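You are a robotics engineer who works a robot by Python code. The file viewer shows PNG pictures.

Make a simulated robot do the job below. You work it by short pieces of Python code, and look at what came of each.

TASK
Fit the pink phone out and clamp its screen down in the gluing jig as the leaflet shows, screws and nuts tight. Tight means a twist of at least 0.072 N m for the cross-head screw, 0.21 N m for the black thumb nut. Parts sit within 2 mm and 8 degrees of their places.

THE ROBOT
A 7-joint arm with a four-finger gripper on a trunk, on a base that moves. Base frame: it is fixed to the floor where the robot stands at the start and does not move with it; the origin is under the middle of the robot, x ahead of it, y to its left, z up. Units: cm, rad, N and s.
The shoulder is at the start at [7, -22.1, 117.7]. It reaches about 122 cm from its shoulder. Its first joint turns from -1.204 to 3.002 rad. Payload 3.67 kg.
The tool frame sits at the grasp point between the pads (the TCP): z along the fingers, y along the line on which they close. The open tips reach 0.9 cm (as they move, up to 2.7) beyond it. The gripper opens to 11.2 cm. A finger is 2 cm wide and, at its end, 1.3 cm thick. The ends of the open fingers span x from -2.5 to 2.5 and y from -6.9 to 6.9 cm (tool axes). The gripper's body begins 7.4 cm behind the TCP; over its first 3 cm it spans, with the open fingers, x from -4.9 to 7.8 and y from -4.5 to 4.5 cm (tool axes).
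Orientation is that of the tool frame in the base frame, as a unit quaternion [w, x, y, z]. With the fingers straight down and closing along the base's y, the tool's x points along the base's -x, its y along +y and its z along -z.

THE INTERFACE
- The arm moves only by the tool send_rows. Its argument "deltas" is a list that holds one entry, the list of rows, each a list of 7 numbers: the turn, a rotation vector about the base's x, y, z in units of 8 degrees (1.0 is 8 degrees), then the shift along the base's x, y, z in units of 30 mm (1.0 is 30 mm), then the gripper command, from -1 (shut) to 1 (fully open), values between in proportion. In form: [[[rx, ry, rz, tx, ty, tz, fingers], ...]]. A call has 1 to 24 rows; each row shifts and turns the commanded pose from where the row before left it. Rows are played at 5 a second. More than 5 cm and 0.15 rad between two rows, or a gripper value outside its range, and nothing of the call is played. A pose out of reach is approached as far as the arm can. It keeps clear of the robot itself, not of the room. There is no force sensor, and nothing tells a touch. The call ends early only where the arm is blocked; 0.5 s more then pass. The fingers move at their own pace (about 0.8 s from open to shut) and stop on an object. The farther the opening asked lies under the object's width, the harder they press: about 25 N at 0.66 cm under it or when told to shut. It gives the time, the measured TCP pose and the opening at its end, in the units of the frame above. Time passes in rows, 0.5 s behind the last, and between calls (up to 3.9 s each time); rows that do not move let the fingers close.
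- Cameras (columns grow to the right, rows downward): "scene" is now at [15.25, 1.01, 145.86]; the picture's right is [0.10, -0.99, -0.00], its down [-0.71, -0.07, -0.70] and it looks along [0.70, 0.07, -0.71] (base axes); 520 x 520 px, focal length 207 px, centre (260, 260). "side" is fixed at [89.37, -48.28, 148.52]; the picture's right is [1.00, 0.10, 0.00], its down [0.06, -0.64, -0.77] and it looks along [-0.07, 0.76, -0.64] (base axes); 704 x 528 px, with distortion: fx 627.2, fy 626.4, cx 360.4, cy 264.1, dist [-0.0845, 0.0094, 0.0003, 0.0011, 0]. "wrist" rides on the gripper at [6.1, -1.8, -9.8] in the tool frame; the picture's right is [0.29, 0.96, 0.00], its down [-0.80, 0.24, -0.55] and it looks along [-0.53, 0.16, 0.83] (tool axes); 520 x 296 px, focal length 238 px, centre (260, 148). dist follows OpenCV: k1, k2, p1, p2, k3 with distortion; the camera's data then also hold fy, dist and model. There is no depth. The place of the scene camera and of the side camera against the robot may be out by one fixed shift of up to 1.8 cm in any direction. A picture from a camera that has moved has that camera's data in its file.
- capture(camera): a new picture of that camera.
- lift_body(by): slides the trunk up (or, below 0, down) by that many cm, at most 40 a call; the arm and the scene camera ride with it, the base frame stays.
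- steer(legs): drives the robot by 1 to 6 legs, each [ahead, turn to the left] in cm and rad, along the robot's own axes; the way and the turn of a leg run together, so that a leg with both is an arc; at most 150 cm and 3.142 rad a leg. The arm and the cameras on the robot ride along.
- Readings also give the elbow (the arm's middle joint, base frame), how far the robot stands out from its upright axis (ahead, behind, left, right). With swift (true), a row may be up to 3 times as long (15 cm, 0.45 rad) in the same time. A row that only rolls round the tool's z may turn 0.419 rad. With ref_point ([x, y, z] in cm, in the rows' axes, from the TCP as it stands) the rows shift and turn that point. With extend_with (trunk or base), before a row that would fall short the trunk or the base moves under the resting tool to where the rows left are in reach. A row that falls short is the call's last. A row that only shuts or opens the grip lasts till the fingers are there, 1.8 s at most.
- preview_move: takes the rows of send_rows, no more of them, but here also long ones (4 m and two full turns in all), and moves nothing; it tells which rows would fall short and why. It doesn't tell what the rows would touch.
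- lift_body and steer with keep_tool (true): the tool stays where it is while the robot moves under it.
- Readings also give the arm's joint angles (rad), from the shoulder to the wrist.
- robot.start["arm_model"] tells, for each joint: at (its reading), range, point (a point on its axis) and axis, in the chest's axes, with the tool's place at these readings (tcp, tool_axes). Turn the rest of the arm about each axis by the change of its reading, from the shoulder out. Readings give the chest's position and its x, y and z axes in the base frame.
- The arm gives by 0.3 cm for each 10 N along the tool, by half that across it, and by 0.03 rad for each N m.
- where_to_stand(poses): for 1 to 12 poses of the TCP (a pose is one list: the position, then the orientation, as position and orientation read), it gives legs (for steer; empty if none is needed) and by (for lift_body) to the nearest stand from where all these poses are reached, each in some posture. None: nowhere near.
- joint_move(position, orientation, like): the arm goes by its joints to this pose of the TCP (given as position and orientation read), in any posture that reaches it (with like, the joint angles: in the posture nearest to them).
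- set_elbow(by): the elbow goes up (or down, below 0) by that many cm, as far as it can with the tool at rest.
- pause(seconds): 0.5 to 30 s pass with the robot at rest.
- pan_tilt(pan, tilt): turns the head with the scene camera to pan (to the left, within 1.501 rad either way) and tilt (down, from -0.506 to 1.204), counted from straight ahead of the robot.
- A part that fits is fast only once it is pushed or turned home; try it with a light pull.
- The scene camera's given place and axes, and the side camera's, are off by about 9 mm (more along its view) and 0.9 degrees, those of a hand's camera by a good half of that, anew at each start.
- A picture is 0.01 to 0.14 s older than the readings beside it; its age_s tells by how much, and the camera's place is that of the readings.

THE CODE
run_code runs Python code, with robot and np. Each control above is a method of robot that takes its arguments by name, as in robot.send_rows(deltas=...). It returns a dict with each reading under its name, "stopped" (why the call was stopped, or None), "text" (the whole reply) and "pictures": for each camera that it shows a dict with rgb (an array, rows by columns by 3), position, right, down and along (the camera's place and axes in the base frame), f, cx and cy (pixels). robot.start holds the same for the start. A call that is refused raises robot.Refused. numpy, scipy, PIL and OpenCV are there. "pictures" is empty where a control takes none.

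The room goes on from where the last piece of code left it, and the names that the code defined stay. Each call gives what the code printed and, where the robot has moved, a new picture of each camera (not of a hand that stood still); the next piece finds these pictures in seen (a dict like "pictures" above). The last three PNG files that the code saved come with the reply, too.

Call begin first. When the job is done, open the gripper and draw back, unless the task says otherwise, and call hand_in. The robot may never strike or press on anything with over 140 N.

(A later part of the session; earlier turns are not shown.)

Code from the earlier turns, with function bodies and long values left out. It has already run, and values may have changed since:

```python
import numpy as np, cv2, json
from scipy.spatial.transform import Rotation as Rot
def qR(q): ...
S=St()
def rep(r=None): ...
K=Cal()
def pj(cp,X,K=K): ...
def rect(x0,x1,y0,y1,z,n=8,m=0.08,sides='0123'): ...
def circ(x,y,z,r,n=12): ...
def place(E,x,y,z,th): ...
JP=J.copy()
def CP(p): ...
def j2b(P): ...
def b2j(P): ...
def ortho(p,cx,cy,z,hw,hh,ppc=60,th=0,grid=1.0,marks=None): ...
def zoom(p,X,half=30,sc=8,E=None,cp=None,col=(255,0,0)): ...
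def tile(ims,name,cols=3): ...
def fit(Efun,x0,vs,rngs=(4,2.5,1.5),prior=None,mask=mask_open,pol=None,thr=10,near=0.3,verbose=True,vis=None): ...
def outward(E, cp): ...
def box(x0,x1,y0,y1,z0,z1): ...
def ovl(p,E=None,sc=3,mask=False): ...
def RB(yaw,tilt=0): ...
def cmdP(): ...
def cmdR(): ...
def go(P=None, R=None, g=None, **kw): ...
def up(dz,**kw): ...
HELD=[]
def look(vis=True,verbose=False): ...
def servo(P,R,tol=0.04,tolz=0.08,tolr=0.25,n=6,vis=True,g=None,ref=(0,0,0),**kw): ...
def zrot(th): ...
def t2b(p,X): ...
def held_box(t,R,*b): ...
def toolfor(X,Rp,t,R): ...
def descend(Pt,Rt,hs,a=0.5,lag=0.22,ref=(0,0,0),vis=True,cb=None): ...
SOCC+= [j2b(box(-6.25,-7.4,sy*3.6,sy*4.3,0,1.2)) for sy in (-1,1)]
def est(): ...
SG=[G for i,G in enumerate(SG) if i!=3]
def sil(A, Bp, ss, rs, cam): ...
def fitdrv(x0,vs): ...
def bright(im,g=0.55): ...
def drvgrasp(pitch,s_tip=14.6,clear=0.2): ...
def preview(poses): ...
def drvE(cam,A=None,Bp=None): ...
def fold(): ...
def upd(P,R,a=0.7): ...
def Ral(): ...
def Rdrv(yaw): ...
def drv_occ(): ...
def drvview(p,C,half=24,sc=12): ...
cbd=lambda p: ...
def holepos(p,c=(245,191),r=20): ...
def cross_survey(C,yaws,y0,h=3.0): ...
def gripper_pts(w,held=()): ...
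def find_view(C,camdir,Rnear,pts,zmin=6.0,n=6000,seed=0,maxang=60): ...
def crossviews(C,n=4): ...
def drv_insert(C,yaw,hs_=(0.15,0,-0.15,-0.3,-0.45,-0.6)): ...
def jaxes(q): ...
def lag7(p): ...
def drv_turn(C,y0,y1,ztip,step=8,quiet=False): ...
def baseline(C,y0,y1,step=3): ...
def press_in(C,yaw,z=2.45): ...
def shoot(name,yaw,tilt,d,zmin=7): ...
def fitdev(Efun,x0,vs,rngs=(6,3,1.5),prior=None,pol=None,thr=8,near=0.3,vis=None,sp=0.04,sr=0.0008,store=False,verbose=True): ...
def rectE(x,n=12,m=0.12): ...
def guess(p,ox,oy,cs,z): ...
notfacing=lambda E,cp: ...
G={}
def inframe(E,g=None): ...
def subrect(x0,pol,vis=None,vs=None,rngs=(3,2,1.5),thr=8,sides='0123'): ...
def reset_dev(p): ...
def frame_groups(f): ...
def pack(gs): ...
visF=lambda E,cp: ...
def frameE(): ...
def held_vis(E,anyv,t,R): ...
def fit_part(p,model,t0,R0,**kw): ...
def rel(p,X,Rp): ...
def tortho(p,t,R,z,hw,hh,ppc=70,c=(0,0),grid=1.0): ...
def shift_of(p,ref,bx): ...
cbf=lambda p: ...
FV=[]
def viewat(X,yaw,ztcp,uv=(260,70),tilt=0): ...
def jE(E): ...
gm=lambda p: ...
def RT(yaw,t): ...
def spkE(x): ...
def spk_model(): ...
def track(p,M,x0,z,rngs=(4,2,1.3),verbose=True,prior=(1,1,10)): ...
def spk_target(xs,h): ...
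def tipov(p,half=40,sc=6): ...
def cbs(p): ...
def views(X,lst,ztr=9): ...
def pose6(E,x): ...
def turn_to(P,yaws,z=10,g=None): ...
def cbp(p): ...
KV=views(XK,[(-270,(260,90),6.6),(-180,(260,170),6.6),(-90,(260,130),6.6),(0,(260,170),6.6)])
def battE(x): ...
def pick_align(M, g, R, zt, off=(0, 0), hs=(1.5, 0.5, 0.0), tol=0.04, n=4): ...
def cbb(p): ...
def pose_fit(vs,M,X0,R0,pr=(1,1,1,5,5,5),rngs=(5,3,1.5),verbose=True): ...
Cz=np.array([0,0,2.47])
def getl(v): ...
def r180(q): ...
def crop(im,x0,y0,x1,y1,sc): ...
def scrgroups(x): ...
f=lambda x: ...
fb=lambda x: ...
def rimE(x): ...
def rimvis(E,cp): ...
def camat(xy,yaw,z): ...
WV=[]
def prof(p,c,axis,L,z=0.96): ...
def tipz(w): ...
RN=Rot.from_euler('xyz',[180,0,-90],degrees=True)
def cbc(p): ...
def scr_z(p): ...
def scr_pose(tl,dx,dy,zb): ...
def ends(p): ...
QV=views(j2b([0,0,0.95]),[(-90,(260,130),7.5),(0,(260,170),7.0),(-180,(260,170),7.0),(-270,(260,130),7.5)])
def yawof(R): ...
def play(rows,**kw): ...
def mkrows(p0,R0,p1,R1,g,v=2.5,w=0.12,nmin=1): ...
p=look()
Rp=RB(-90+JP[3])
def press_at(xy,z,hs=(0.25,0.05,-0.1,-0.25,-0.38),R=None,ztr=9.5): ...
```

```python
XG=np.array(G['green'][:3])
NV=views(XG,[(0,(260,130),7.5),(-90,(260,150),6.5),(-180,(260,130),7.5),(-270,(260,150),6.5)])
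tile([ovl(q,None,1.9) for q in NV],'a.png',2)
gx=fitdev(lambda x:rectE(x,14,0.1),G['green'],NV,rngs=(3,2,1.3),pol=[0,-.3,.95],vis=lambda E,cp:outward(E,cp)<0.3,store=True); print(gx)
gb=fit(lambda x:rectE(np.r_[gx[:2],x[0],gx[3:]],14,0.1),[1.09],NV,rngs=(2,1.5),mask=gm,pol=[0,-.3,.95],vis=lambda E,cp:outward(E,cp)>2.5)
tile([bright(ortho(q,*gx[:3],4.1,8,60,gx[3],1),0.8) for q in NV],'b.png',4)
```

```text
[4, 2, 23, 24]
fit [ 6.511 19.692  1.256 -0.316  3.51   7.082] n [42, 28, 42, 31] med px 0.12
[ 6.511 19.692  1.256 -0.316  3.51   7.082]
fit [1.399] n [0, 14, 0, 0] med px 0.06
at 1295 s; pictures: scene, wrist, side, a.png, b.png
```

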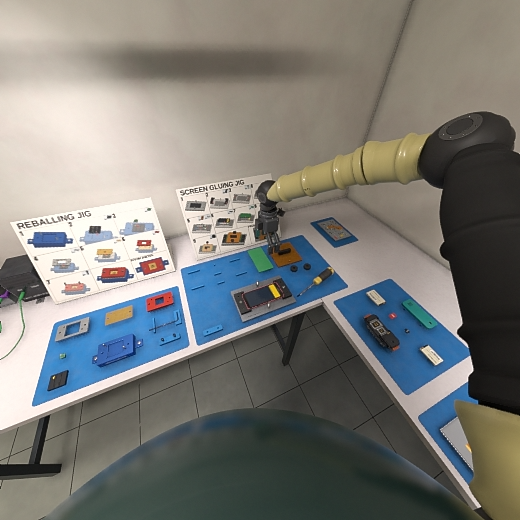

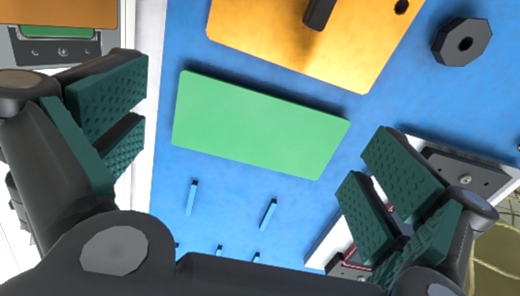

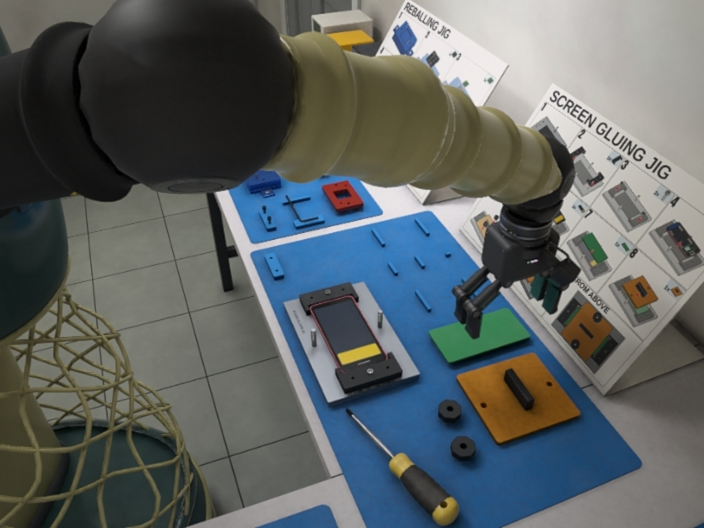

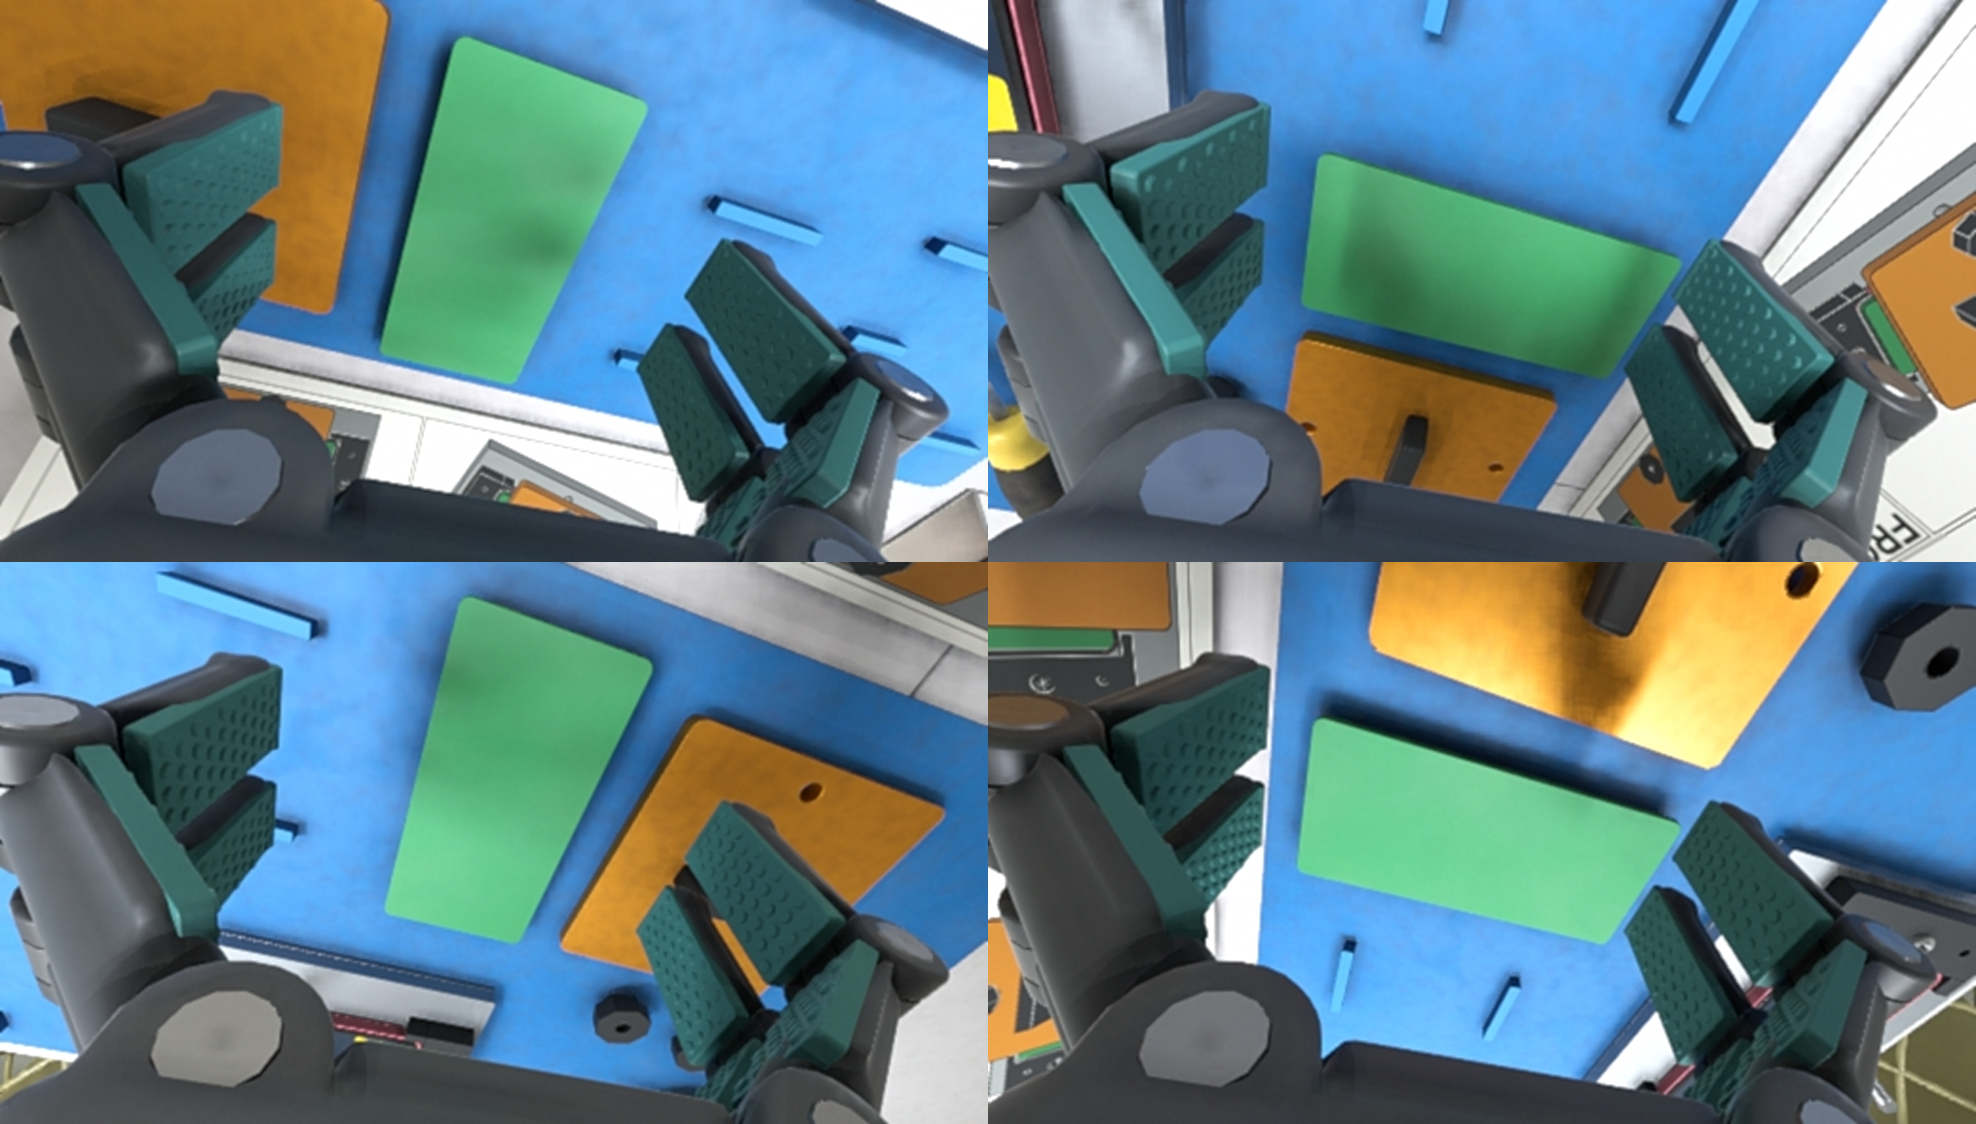

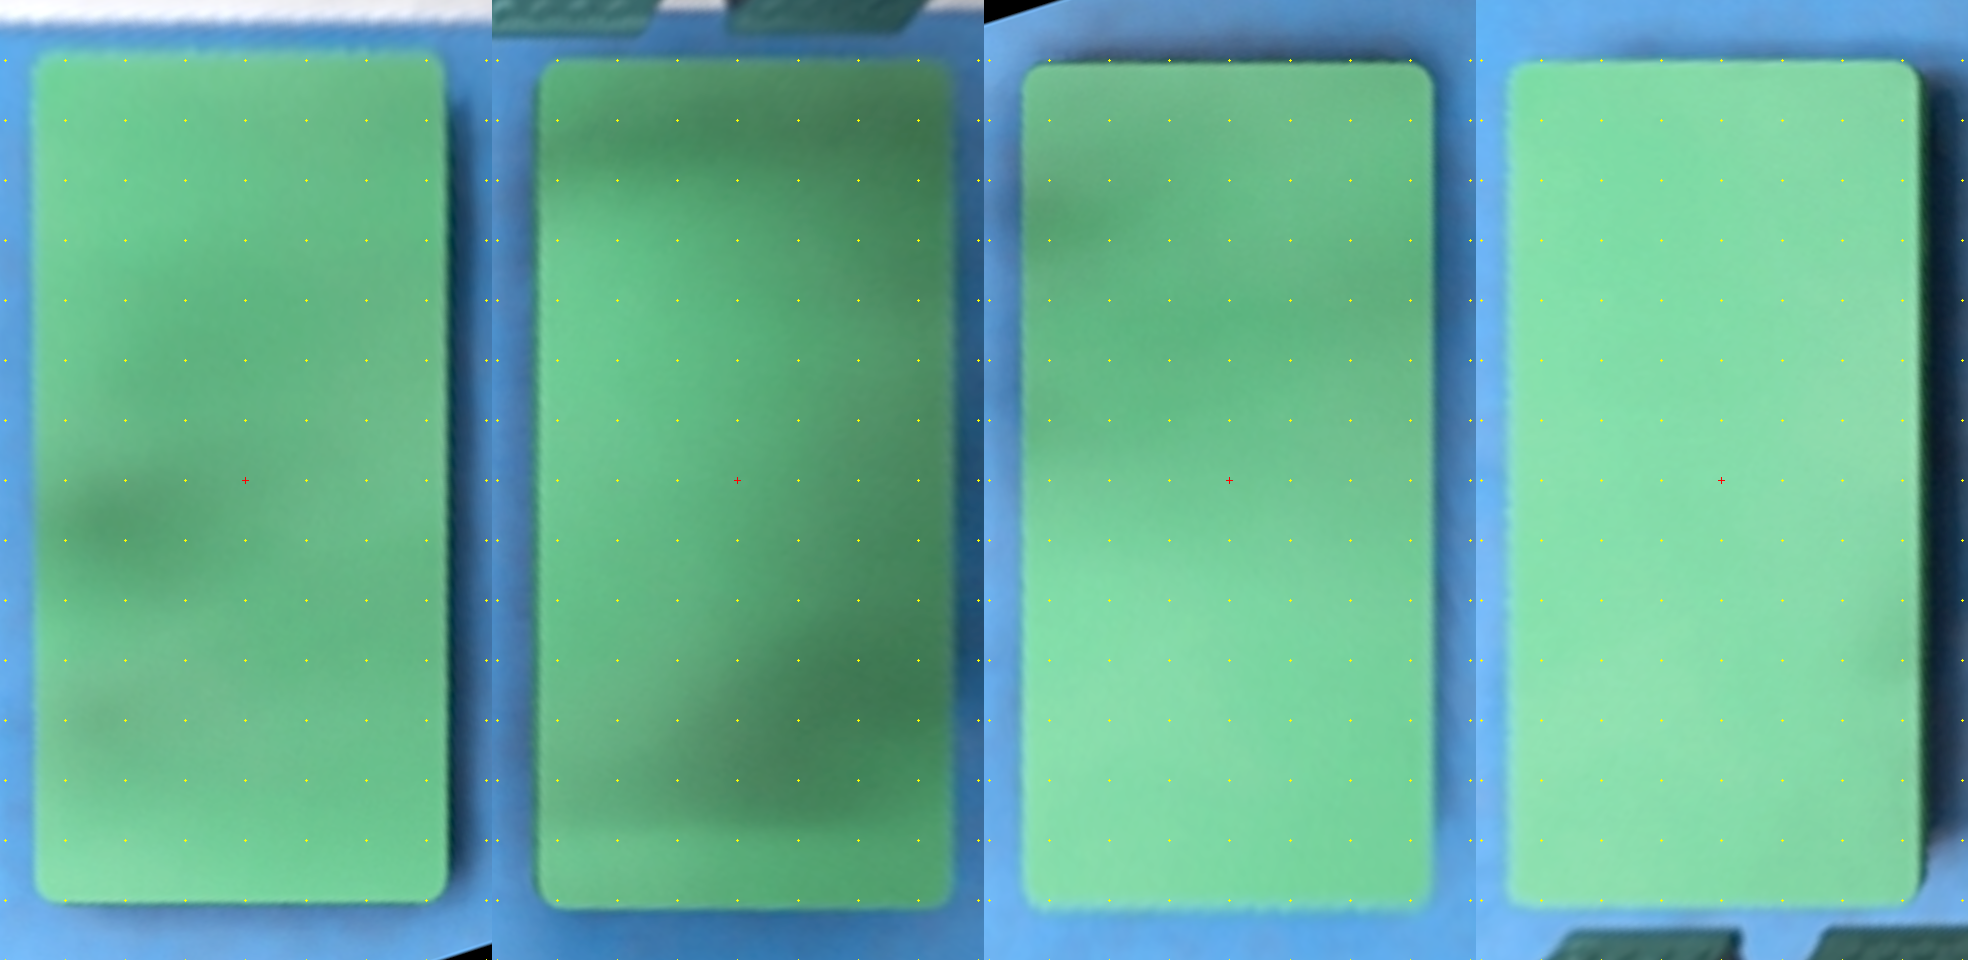

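```python
gx=fitdev(lambda x:rectE(x,14,0.1),[6.51,19.66,1.42,-0.3,3.39,7.0],NV,rngs=(2,1.3),pol=[-0.1,-.85,.5],store=True); print(gx)
G['green']=np.array([gx[0],gx[1],1.39,gx[3],gx[4],gx[5]])
GM=pack([(rect(-gx[4],gx[4],-gx[5],gx[5],0,16,0.08),[-0.1,-.85,.5],'any')])
Rc=RB(G['green'][3]); ZT=1.39-0.3+tipz(6.8); print(ZT)
Pq=np.r_[G['green'][:2],0]+zrot(G['green'][3]).apply([0,-3.25,0])
turn_to(Pq,[-135],z=9); go(np.r_[Pq[:2],9],Rc,g=7.4); p=look(); upd(p['P'],p['R'])
p,xs=pick_align(GM,G['green'],Rc,ZT,off=(0,-3.25),n=6,tol=0.06)
X,R,r=pose_fit([p],GM,[xs[0],xs[1],1.39],zrot(xs[2]),rngs=(2,1.3)); ht0,hR0=rel(p,X,R); print(ht0,hR0.as_euler('xyz',degrees=True))
tile([ovl(p,place(GM[0],xs[0],xs[1],1.39,xs[2])[0],3)],'a.png',1)
```

```text
fit [ 6.459 19.631  1.429 -0.26   3.403  7.008] n [56, 42, 56, 43] med px 0.04
[ 6.459 19.631  1.429 -0.26   3.403  7.008]
3.353179319075108
h 1.5 1 True e [ 0.031 -0.043 -0.04 ] er [-0.023 -0.099  0.14 ] xs [ 6.464 19.667 -0.217] n 5
h 0.5 0 True e [ 0.017 -0.069 -0.037] er [-0.029 -0.067  0.167] xs [ 6.483 19.656 -0.263] n 3
h 0.0 5 False e [-0.01   0.037  0.052] er [-0.16   0.023 -0.28 ] xs [ 6.608 19.704 -0.383] n 2
fit [ 6.593 19.676  1.531 -0.044  0.15  -0.014] n [47] med px 0.05
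[-3.19   0.019  1.865] [-179.885   -0.127  -90.267]
at 1309 s; pictures: scene, wrist, side, a.png
```

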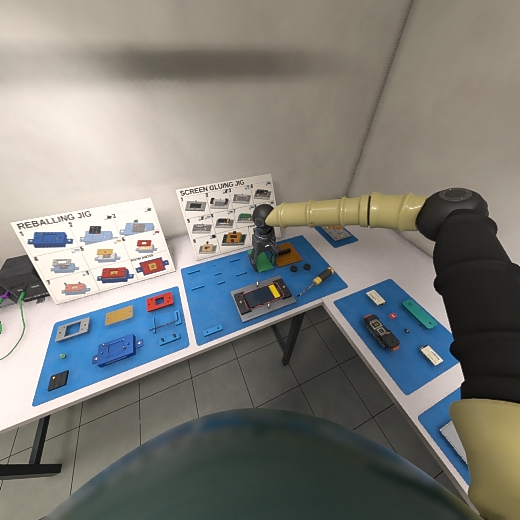

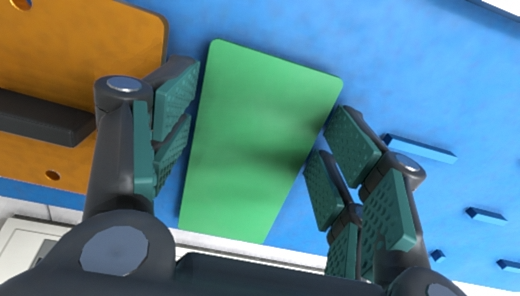

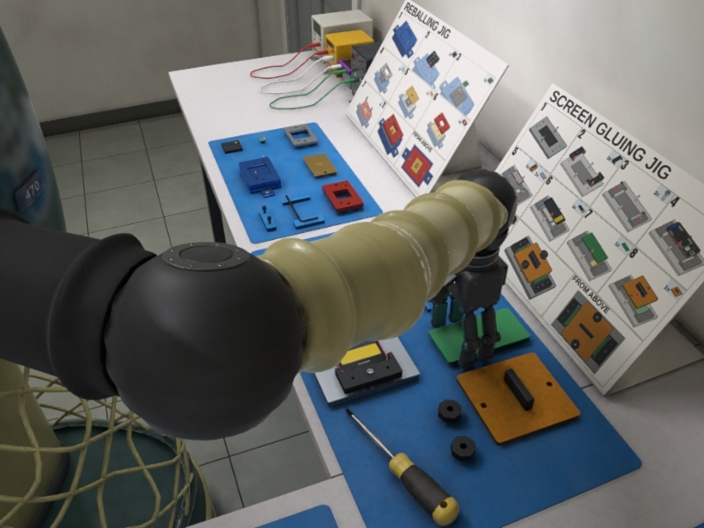

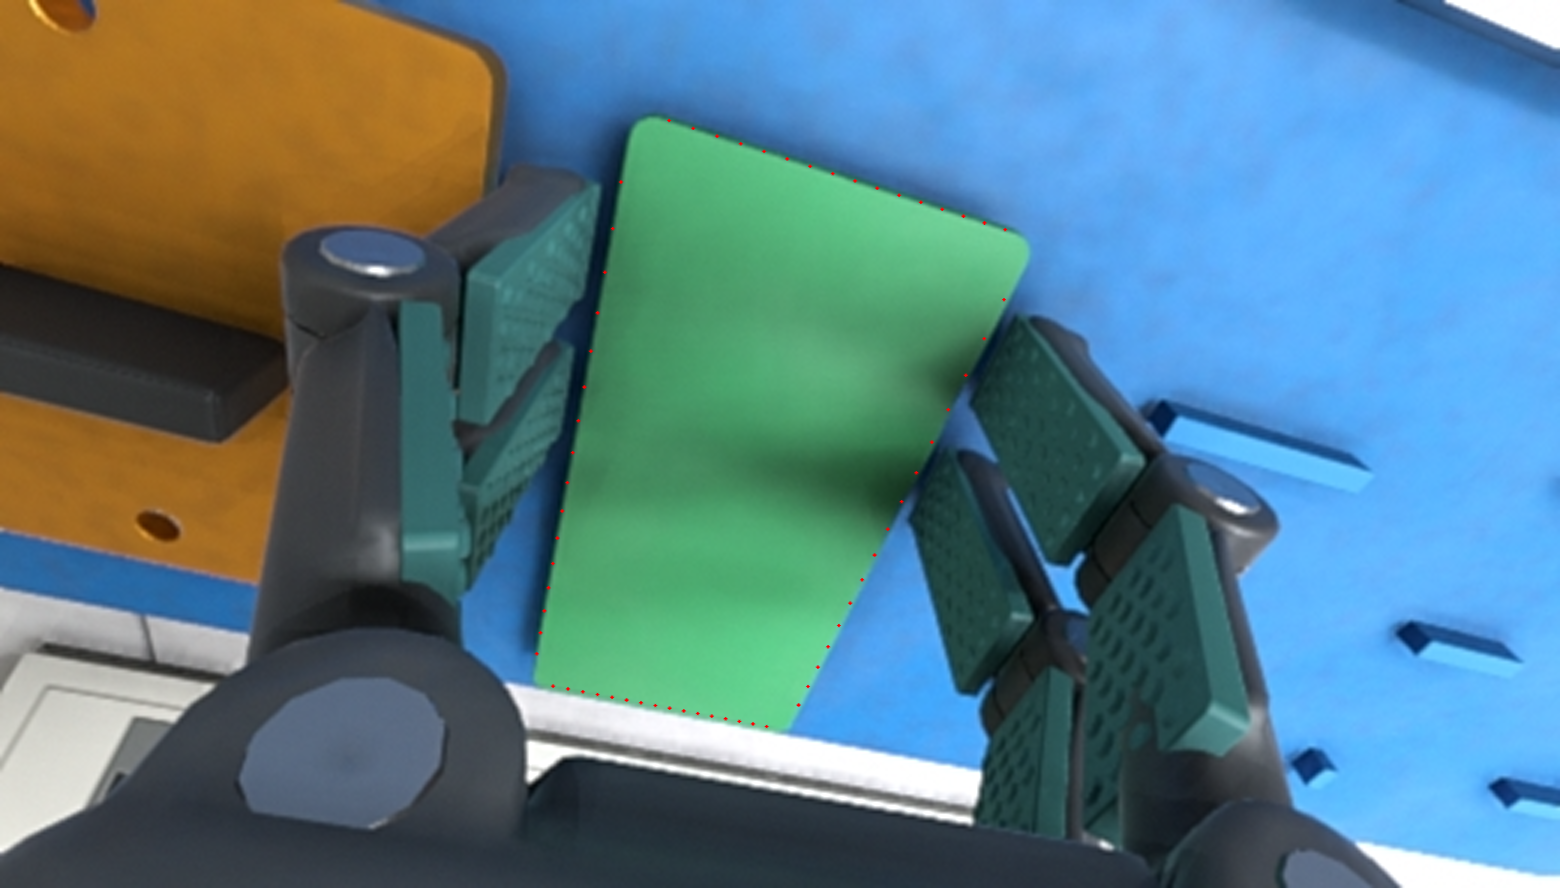

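```python
ims=[]
go(g=6.35,hold=3); p=look(); print(p['grip'],p['P']); ims.append(ovl(p,None,1.9))
t1,R1=fit_part(p,GM,ht0,hR0,sp=0.1,sr=0.02,rngs=(3,2,1.3))
if p['grip']>6.55:
    up(0.5,v=0.3); p=look(); print(p['grip'],p['P']); ims.append(ovl(p,None,1.9))
    t2,R2=fit_part(p,GM,ht0,hR0,sp=0.1,sr=0.02,rngs=(3,2,1.3))
tile(ims,'a.png',2)
```

```text
6.85 [ 6.576 16.516  3.404]
held t [-3.195 -0.017  1.844] dt [-0.005 -0.036 -0.021] dr [-0.17  -0.033 -0.276] n 33 0 med 0.04
6.85 [ 6.478 16.546  3.733]
held t [-3.192 -0.018  1.849] dt [-0.002 -0.037 -0.015] dr [-0.294 -0.018 -0.276] n 33 0 med 0.05
at 1311 s; pictures: scene, wrist, side, a.png
```

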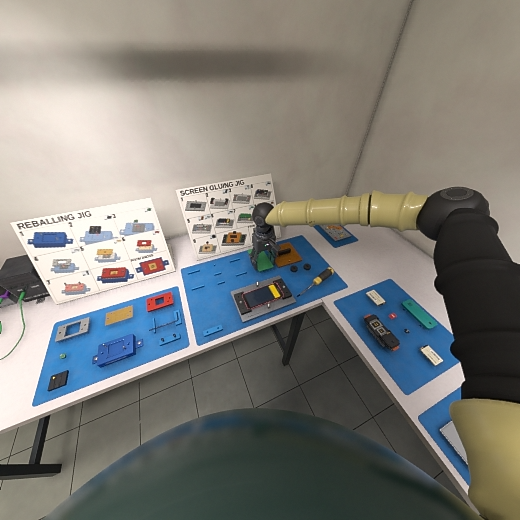

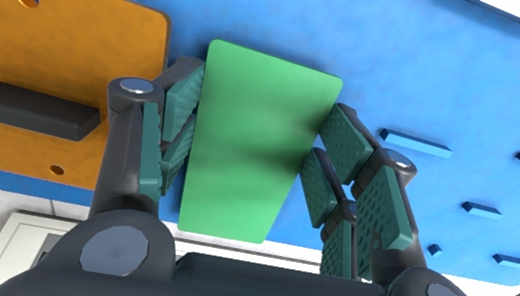

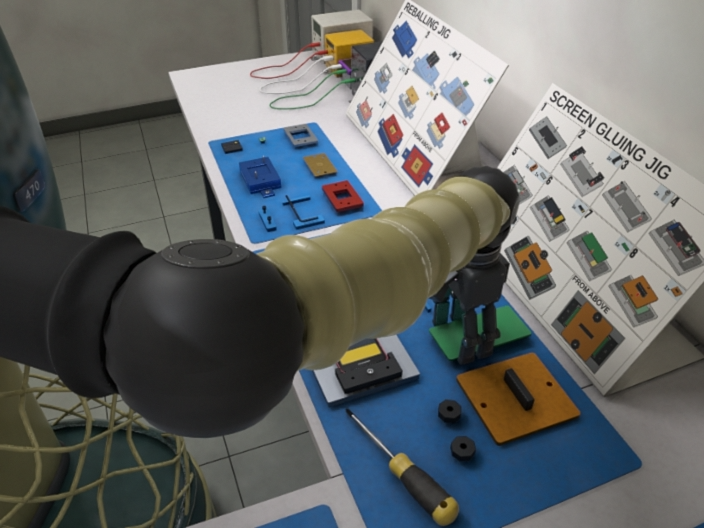

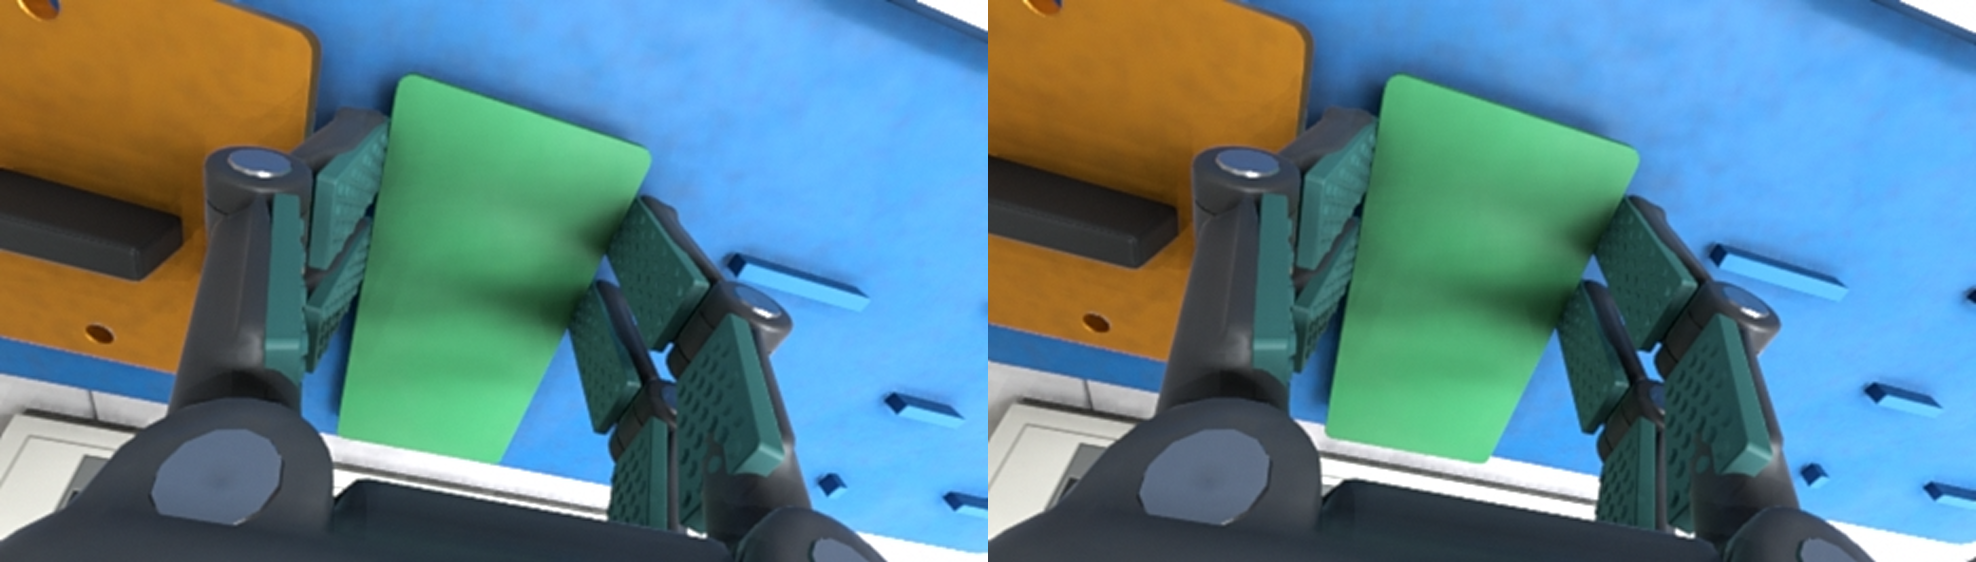

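```python
sc_=6.85/(2*gx[4]); GM=pack([(rect(-gx[4]*sc_,gx[4]*sc_,-gx[5]*sc_,gx[5]*sc_,0,16,0.08),[-0.1,-.85,.5],'any')])
t2s=K.t+(t2-K.t)*sc_; rv=(R2*RN.inv()).as_rotvec(); hR=Rot.from_rotvec([0.6*rv[0],rv[1],0])*RN; ht=np.array([t2s[0],0,t2s[2]]); pref=p; print(ht,np.degrees(rv))
HELD[:]=[held_box(ht,hR,-3.45,3.45,-7.1,7.1,-0.4,0.03)]
XG2=j2b([0.0,-0.03,1.3]); Pt,Rt=toolfor(XG2,zrot(JP[3]+0.15-90),ht,hR); print(Pt,b2j(Pt))
go(np.r_[cmdP()[:2],10],v=1.0); go(np.r_[Pt[:2],10],Rt,v=1.2,w=0.07); p=look(); upd(p['P'],p['R'])
t3,R3=fit_part(p,GM,t2s,R2,sp=0.1,sr=0.02,rngs=(2,1.3))
p=servo(Pt+[0,0,3.6],Rt,tol=0.08,n=4,ref=ht,v=1.0)
p=descend(Pt,Rt,[2.4,1.4],ref=ht,a=0.7,lag=0.2)
p=servo(Pt+[0,0,0.5],Rt,tol=0.04,tolz=0.06,tolr=0.25,n=6,ref=ht,v=0.6)
t3,R3=fit_part(p,GM,t2s,R2,sp=0.1,sr=0.02,rngs=(2,1.3))
tile([ovl(p,p['used'],3)],'a.png',1)
```

```text
[-3.253  0.     1.925] [-0.421 -0.133 -0.542]
[-3.647  1.166  4.72 ] [-3.248 -0.03   3.233]
held t [-3.232  0.031  1.972] dt [0.021 0.038 0.046] dr [ 1.397 -1.006  0.367] n 42 0 med 0.08
servo 1 OK P [-3.66   1.176  8.305] e [-0.014  0.006 -0.016] er [ 0.233  0.018 -0.216] n 57 grip 6.85
h 2.40 e [ 0.028 -0.04  -0.144] er [ 0.291 -0.    -0.236] n 59 g 6.85
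h 1.40 e [ 0.019  0.141 -0.132] er [ 0.201  0.023 -0.223] n 75 g 6.85
servo 5 no P [-3.551  1.139  5.217] e [ 0.096 -0.027 -0.003] er [ 0.168 -0.013 -0.097] n 74 grip 6.85
held t [-3.236  0.025  1.935] dt [0.017 0.031 0.01 ] dr [ 1.257 -0.884  0.428] n 42 0 med 0.11
at 1325 s; pictures: scene, wrist, side, a.png
```

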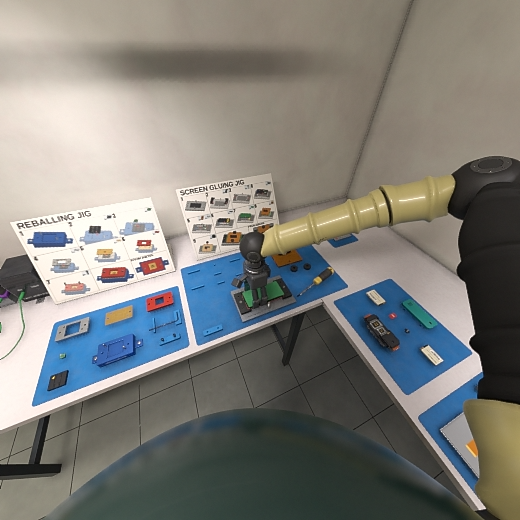

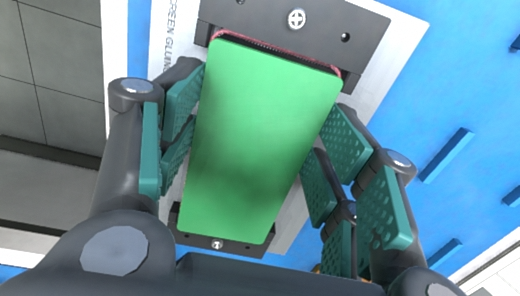

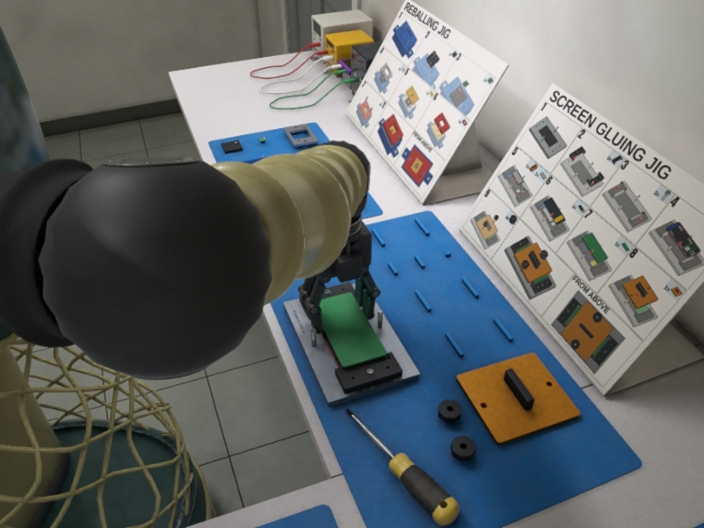

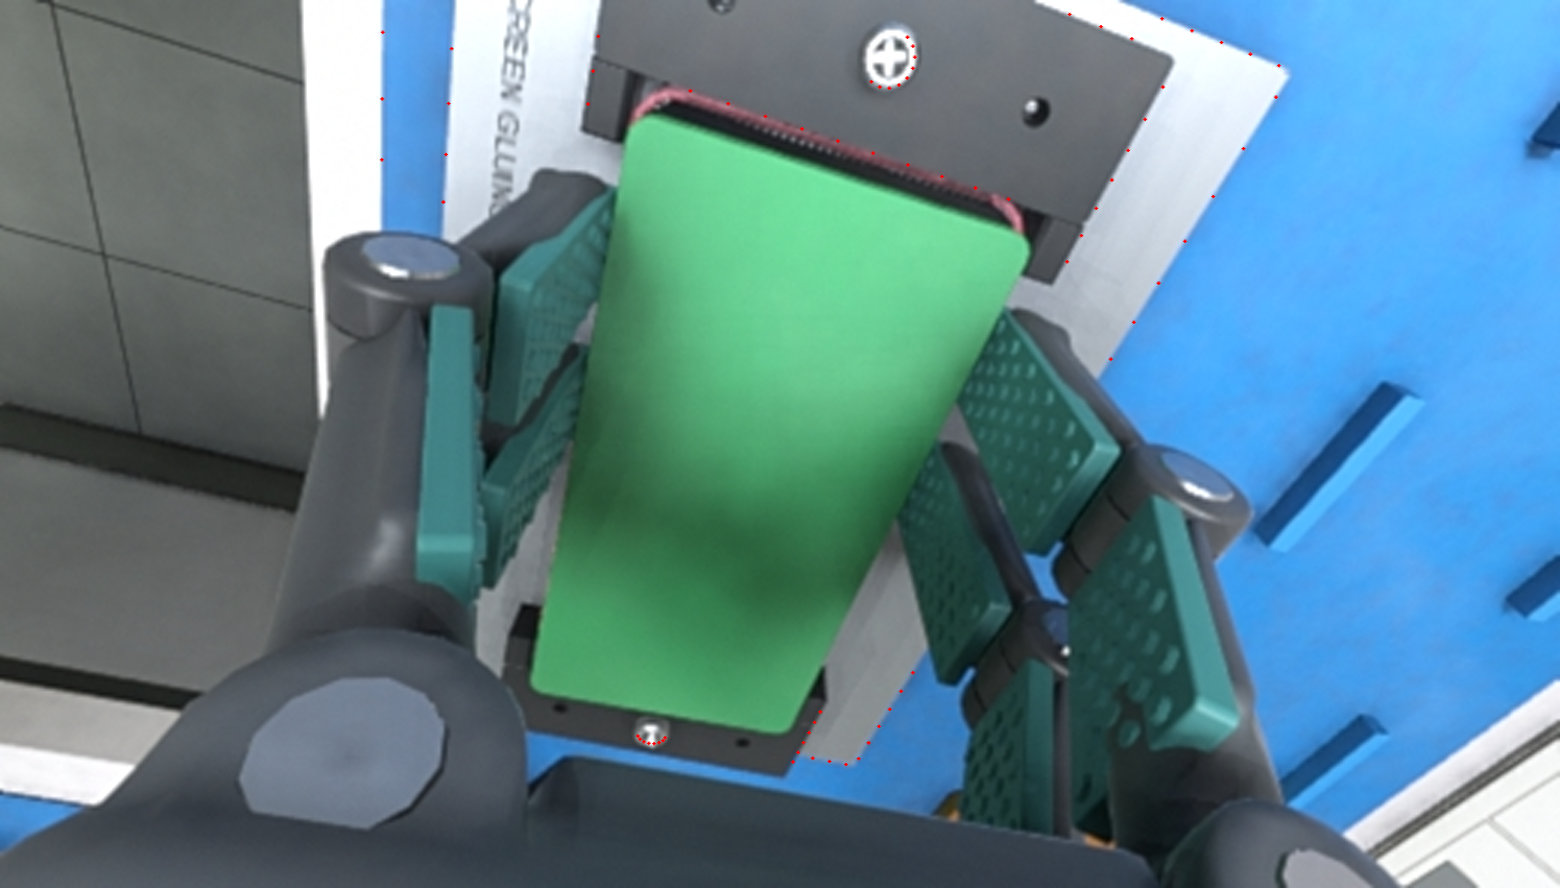

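```python
def cbg(p): print('    top centre',b2j(t2b(p,ht)))
p=servo(Pt+[0,0,0.2],Rt,tol=0.035,tolz=0.08,tolr=0.3,n=6,ref=ht,v=0.5); cbg(p)
p=descend(Pt,Rt,[0.1,0.0,-0.08,-0.16],ref=ht,a=0.5,lag=0.09,cb=cbg)
X=b2j(t2b(p,ht))
if abs(X[0])<0.09 and abs(X[1]+0.03)<0.07:
    go(g=7.3,hold=3); HELD[:]=[]; p=look(); up(1.5,v=0.5); go(np.r_[cmdP()[:2],10],v=1.5); go(g=11.2,hold=2)
    SOCC[-1]=j2b(box(-7.3,7.3,-3.6,3.6,0.05,1.35))
    QV=views(j2b([0,0,1.3]),[(0,(260,170),7.0),(-90,(260,130),7.5),(-180,(260,170),7.0),(-270,(260,130),7.5)])
    g2=fit(lambda x:jE(rectE(x,14,0.1)),[0,-0.03,1.3,0,7.05,3.425],QV,rngs=(3,2,1.3),mask=gm,pol=[-0.1,-.85,.5]); print(g2)
    tile([bright(ortho(q,*j2b([0,0,g2[2]]),8,4.2,60,JP[3],1)) for q in QV],'b.png',2)
```

```text
servo 5 no P [-3.681  1.169  4.815] e [-0.035  0.001 -0.108] er [ 0.116  0.05  -0.102] n 61 grip 6.85
    top centre [-0.035 -0.029  1.392]
h 0.10 e [-0.019 -0.068 -0.02 ] er [ 0.12   0.037 -0.074] n 60 g 6.85
    top centre [-0.019 -0.098  1.38 ]
h 0.00 e [ 0.019 -0.062  0.015] er [ 0.248  0.001 -0.117] n 60 g 6.85
    top centre [ 0.019 -0.092  1.315]
h -0.08 e [ 0.024 -0.049  0.081] er [ 0.254  0.003 -0.091] n 59 g 6.85
    top centre [ 0.024 -0.078  1.301]
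h -0.16 e [ 0.025 -0.042  0.159] er [ 0.207 -0.036 -0.063] n 58 g 6.85
    top centre [ 0.025 -0.072  1.299]
lag
[78, 101, 72, 113]
fit [-0.013 -0.068  1.303  0.388  7.063  3.391] n [41, 56, 34, 43] med px 0.16
[-0.013 -0.068  1.303  0.388  7.063  3.391]
at 1352 s; pictures: scene, wrist, side, b.png
```

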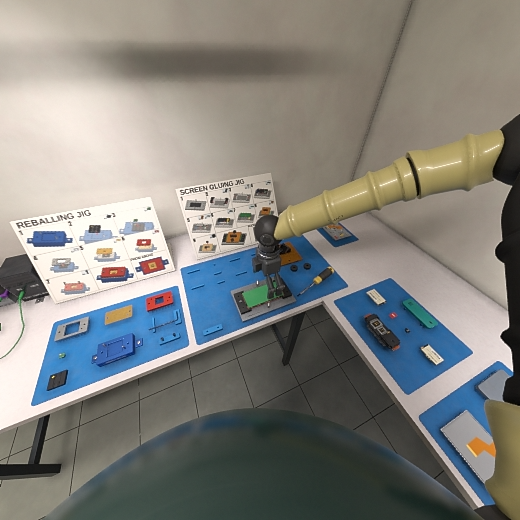

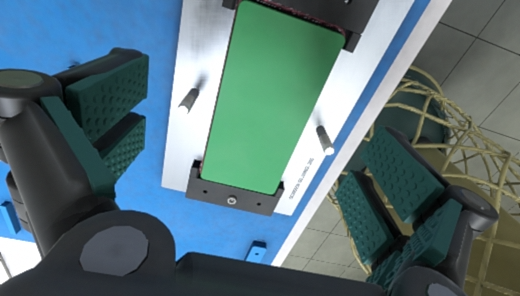

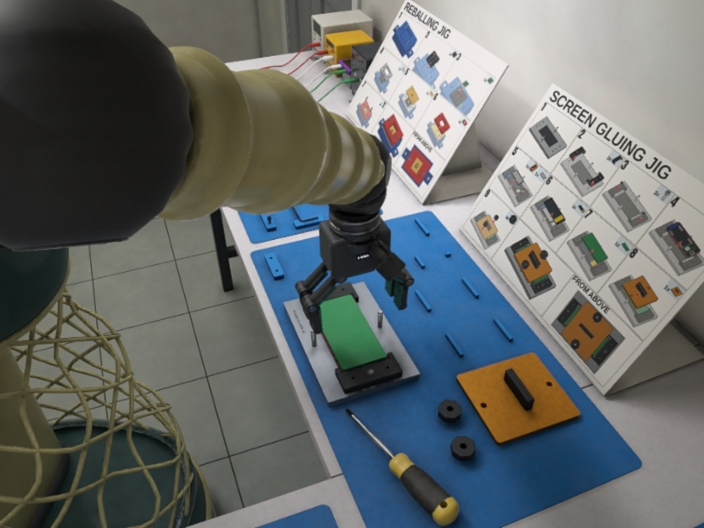

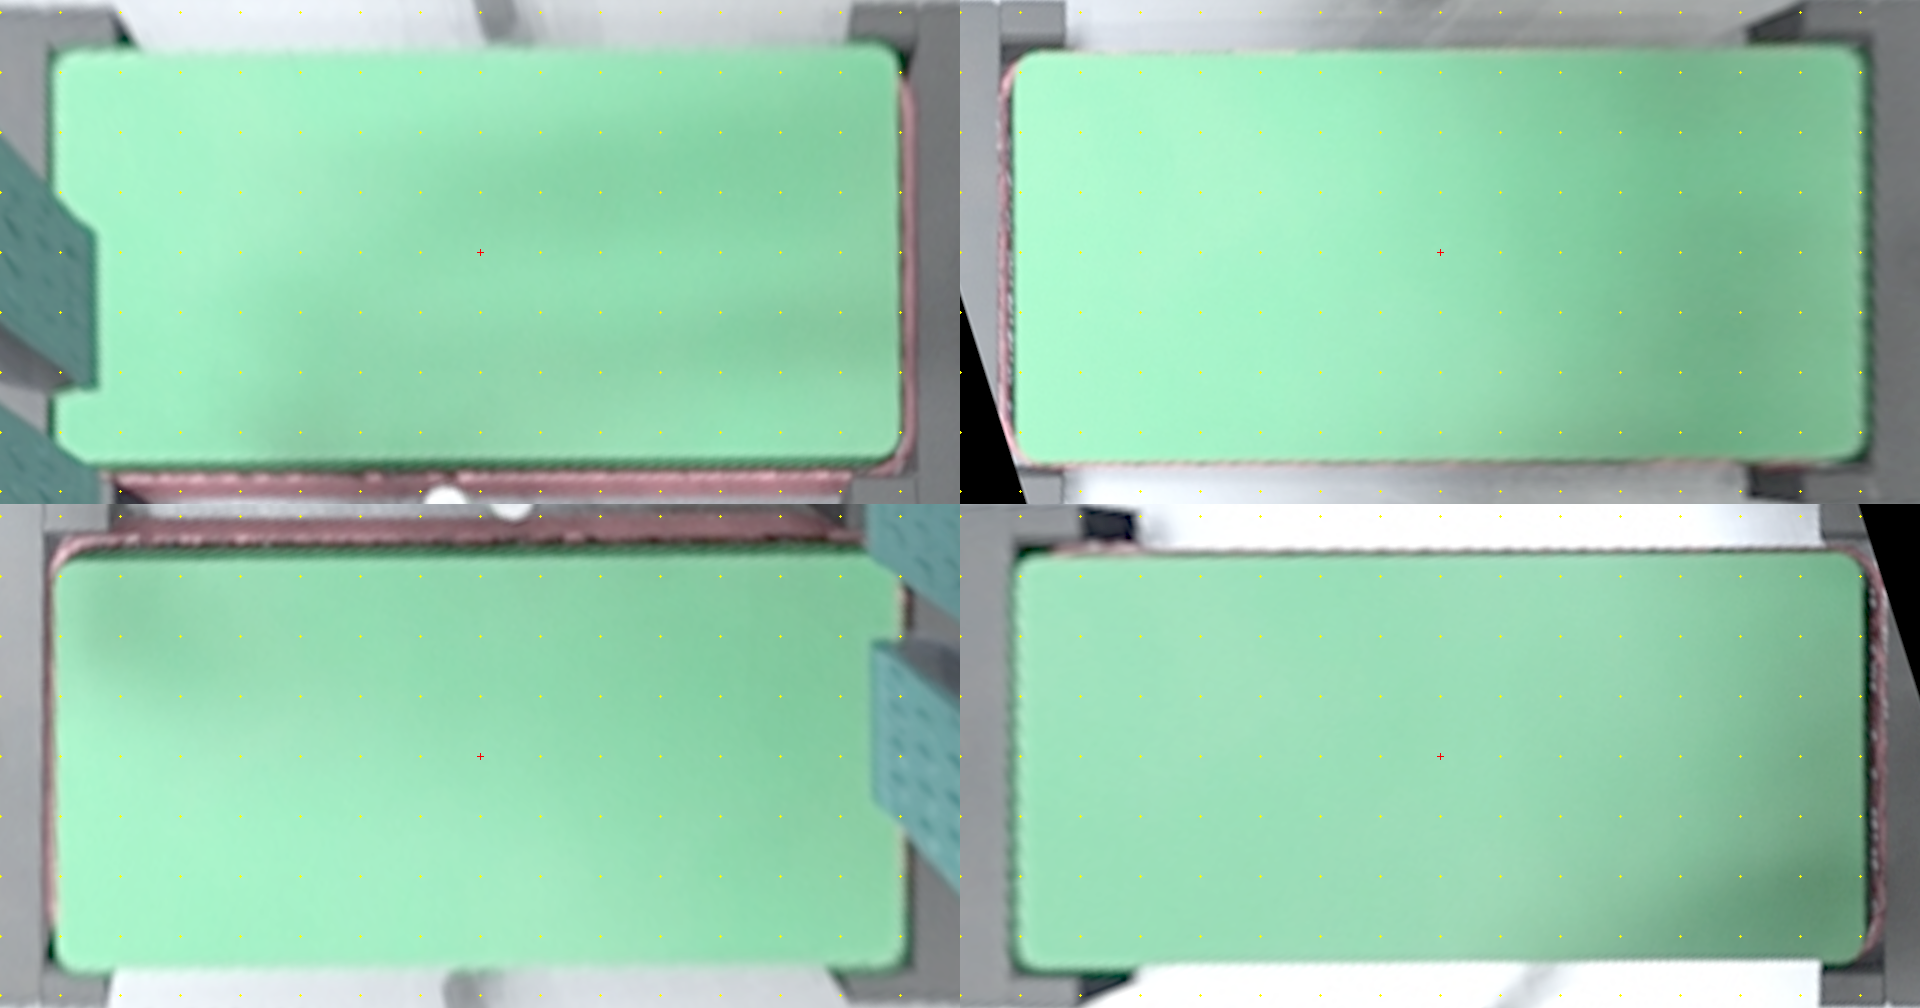

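```python
AV=QV+WV+KV+FV
def stud_ims(c,vs,zt=3.3):
    ims=[]
    for q in vs:
        X=j2b([c[0],c[1],2.2]); uv=pj(CP(q),X); mk=gm(q)
        if 15<uv[0]<505 and 15<uv[1]<280 and mk[int(uv[1]),int(uv[0])]>0:
            E=np.vstack([jE(circ(c[0],c[1],zt,0.4,16))[0],jE(circ(c[0],c[1],0,0.4,16))[0]]); ims.append((q,zoom(q,X,26,7.5,E)))
    return ims
A_=stud_ims([0,5.25],AV); B_=stud_ims([0,-5.25],AV); print(len(A_),len(B_))
tile([i[1] for i in A_[:15]],'a.png',5); tile([i[1] for i in B_[:15]],'b.png',5)
```

```text
17 12
at 1352 s; pictures: a.png, b.png
```

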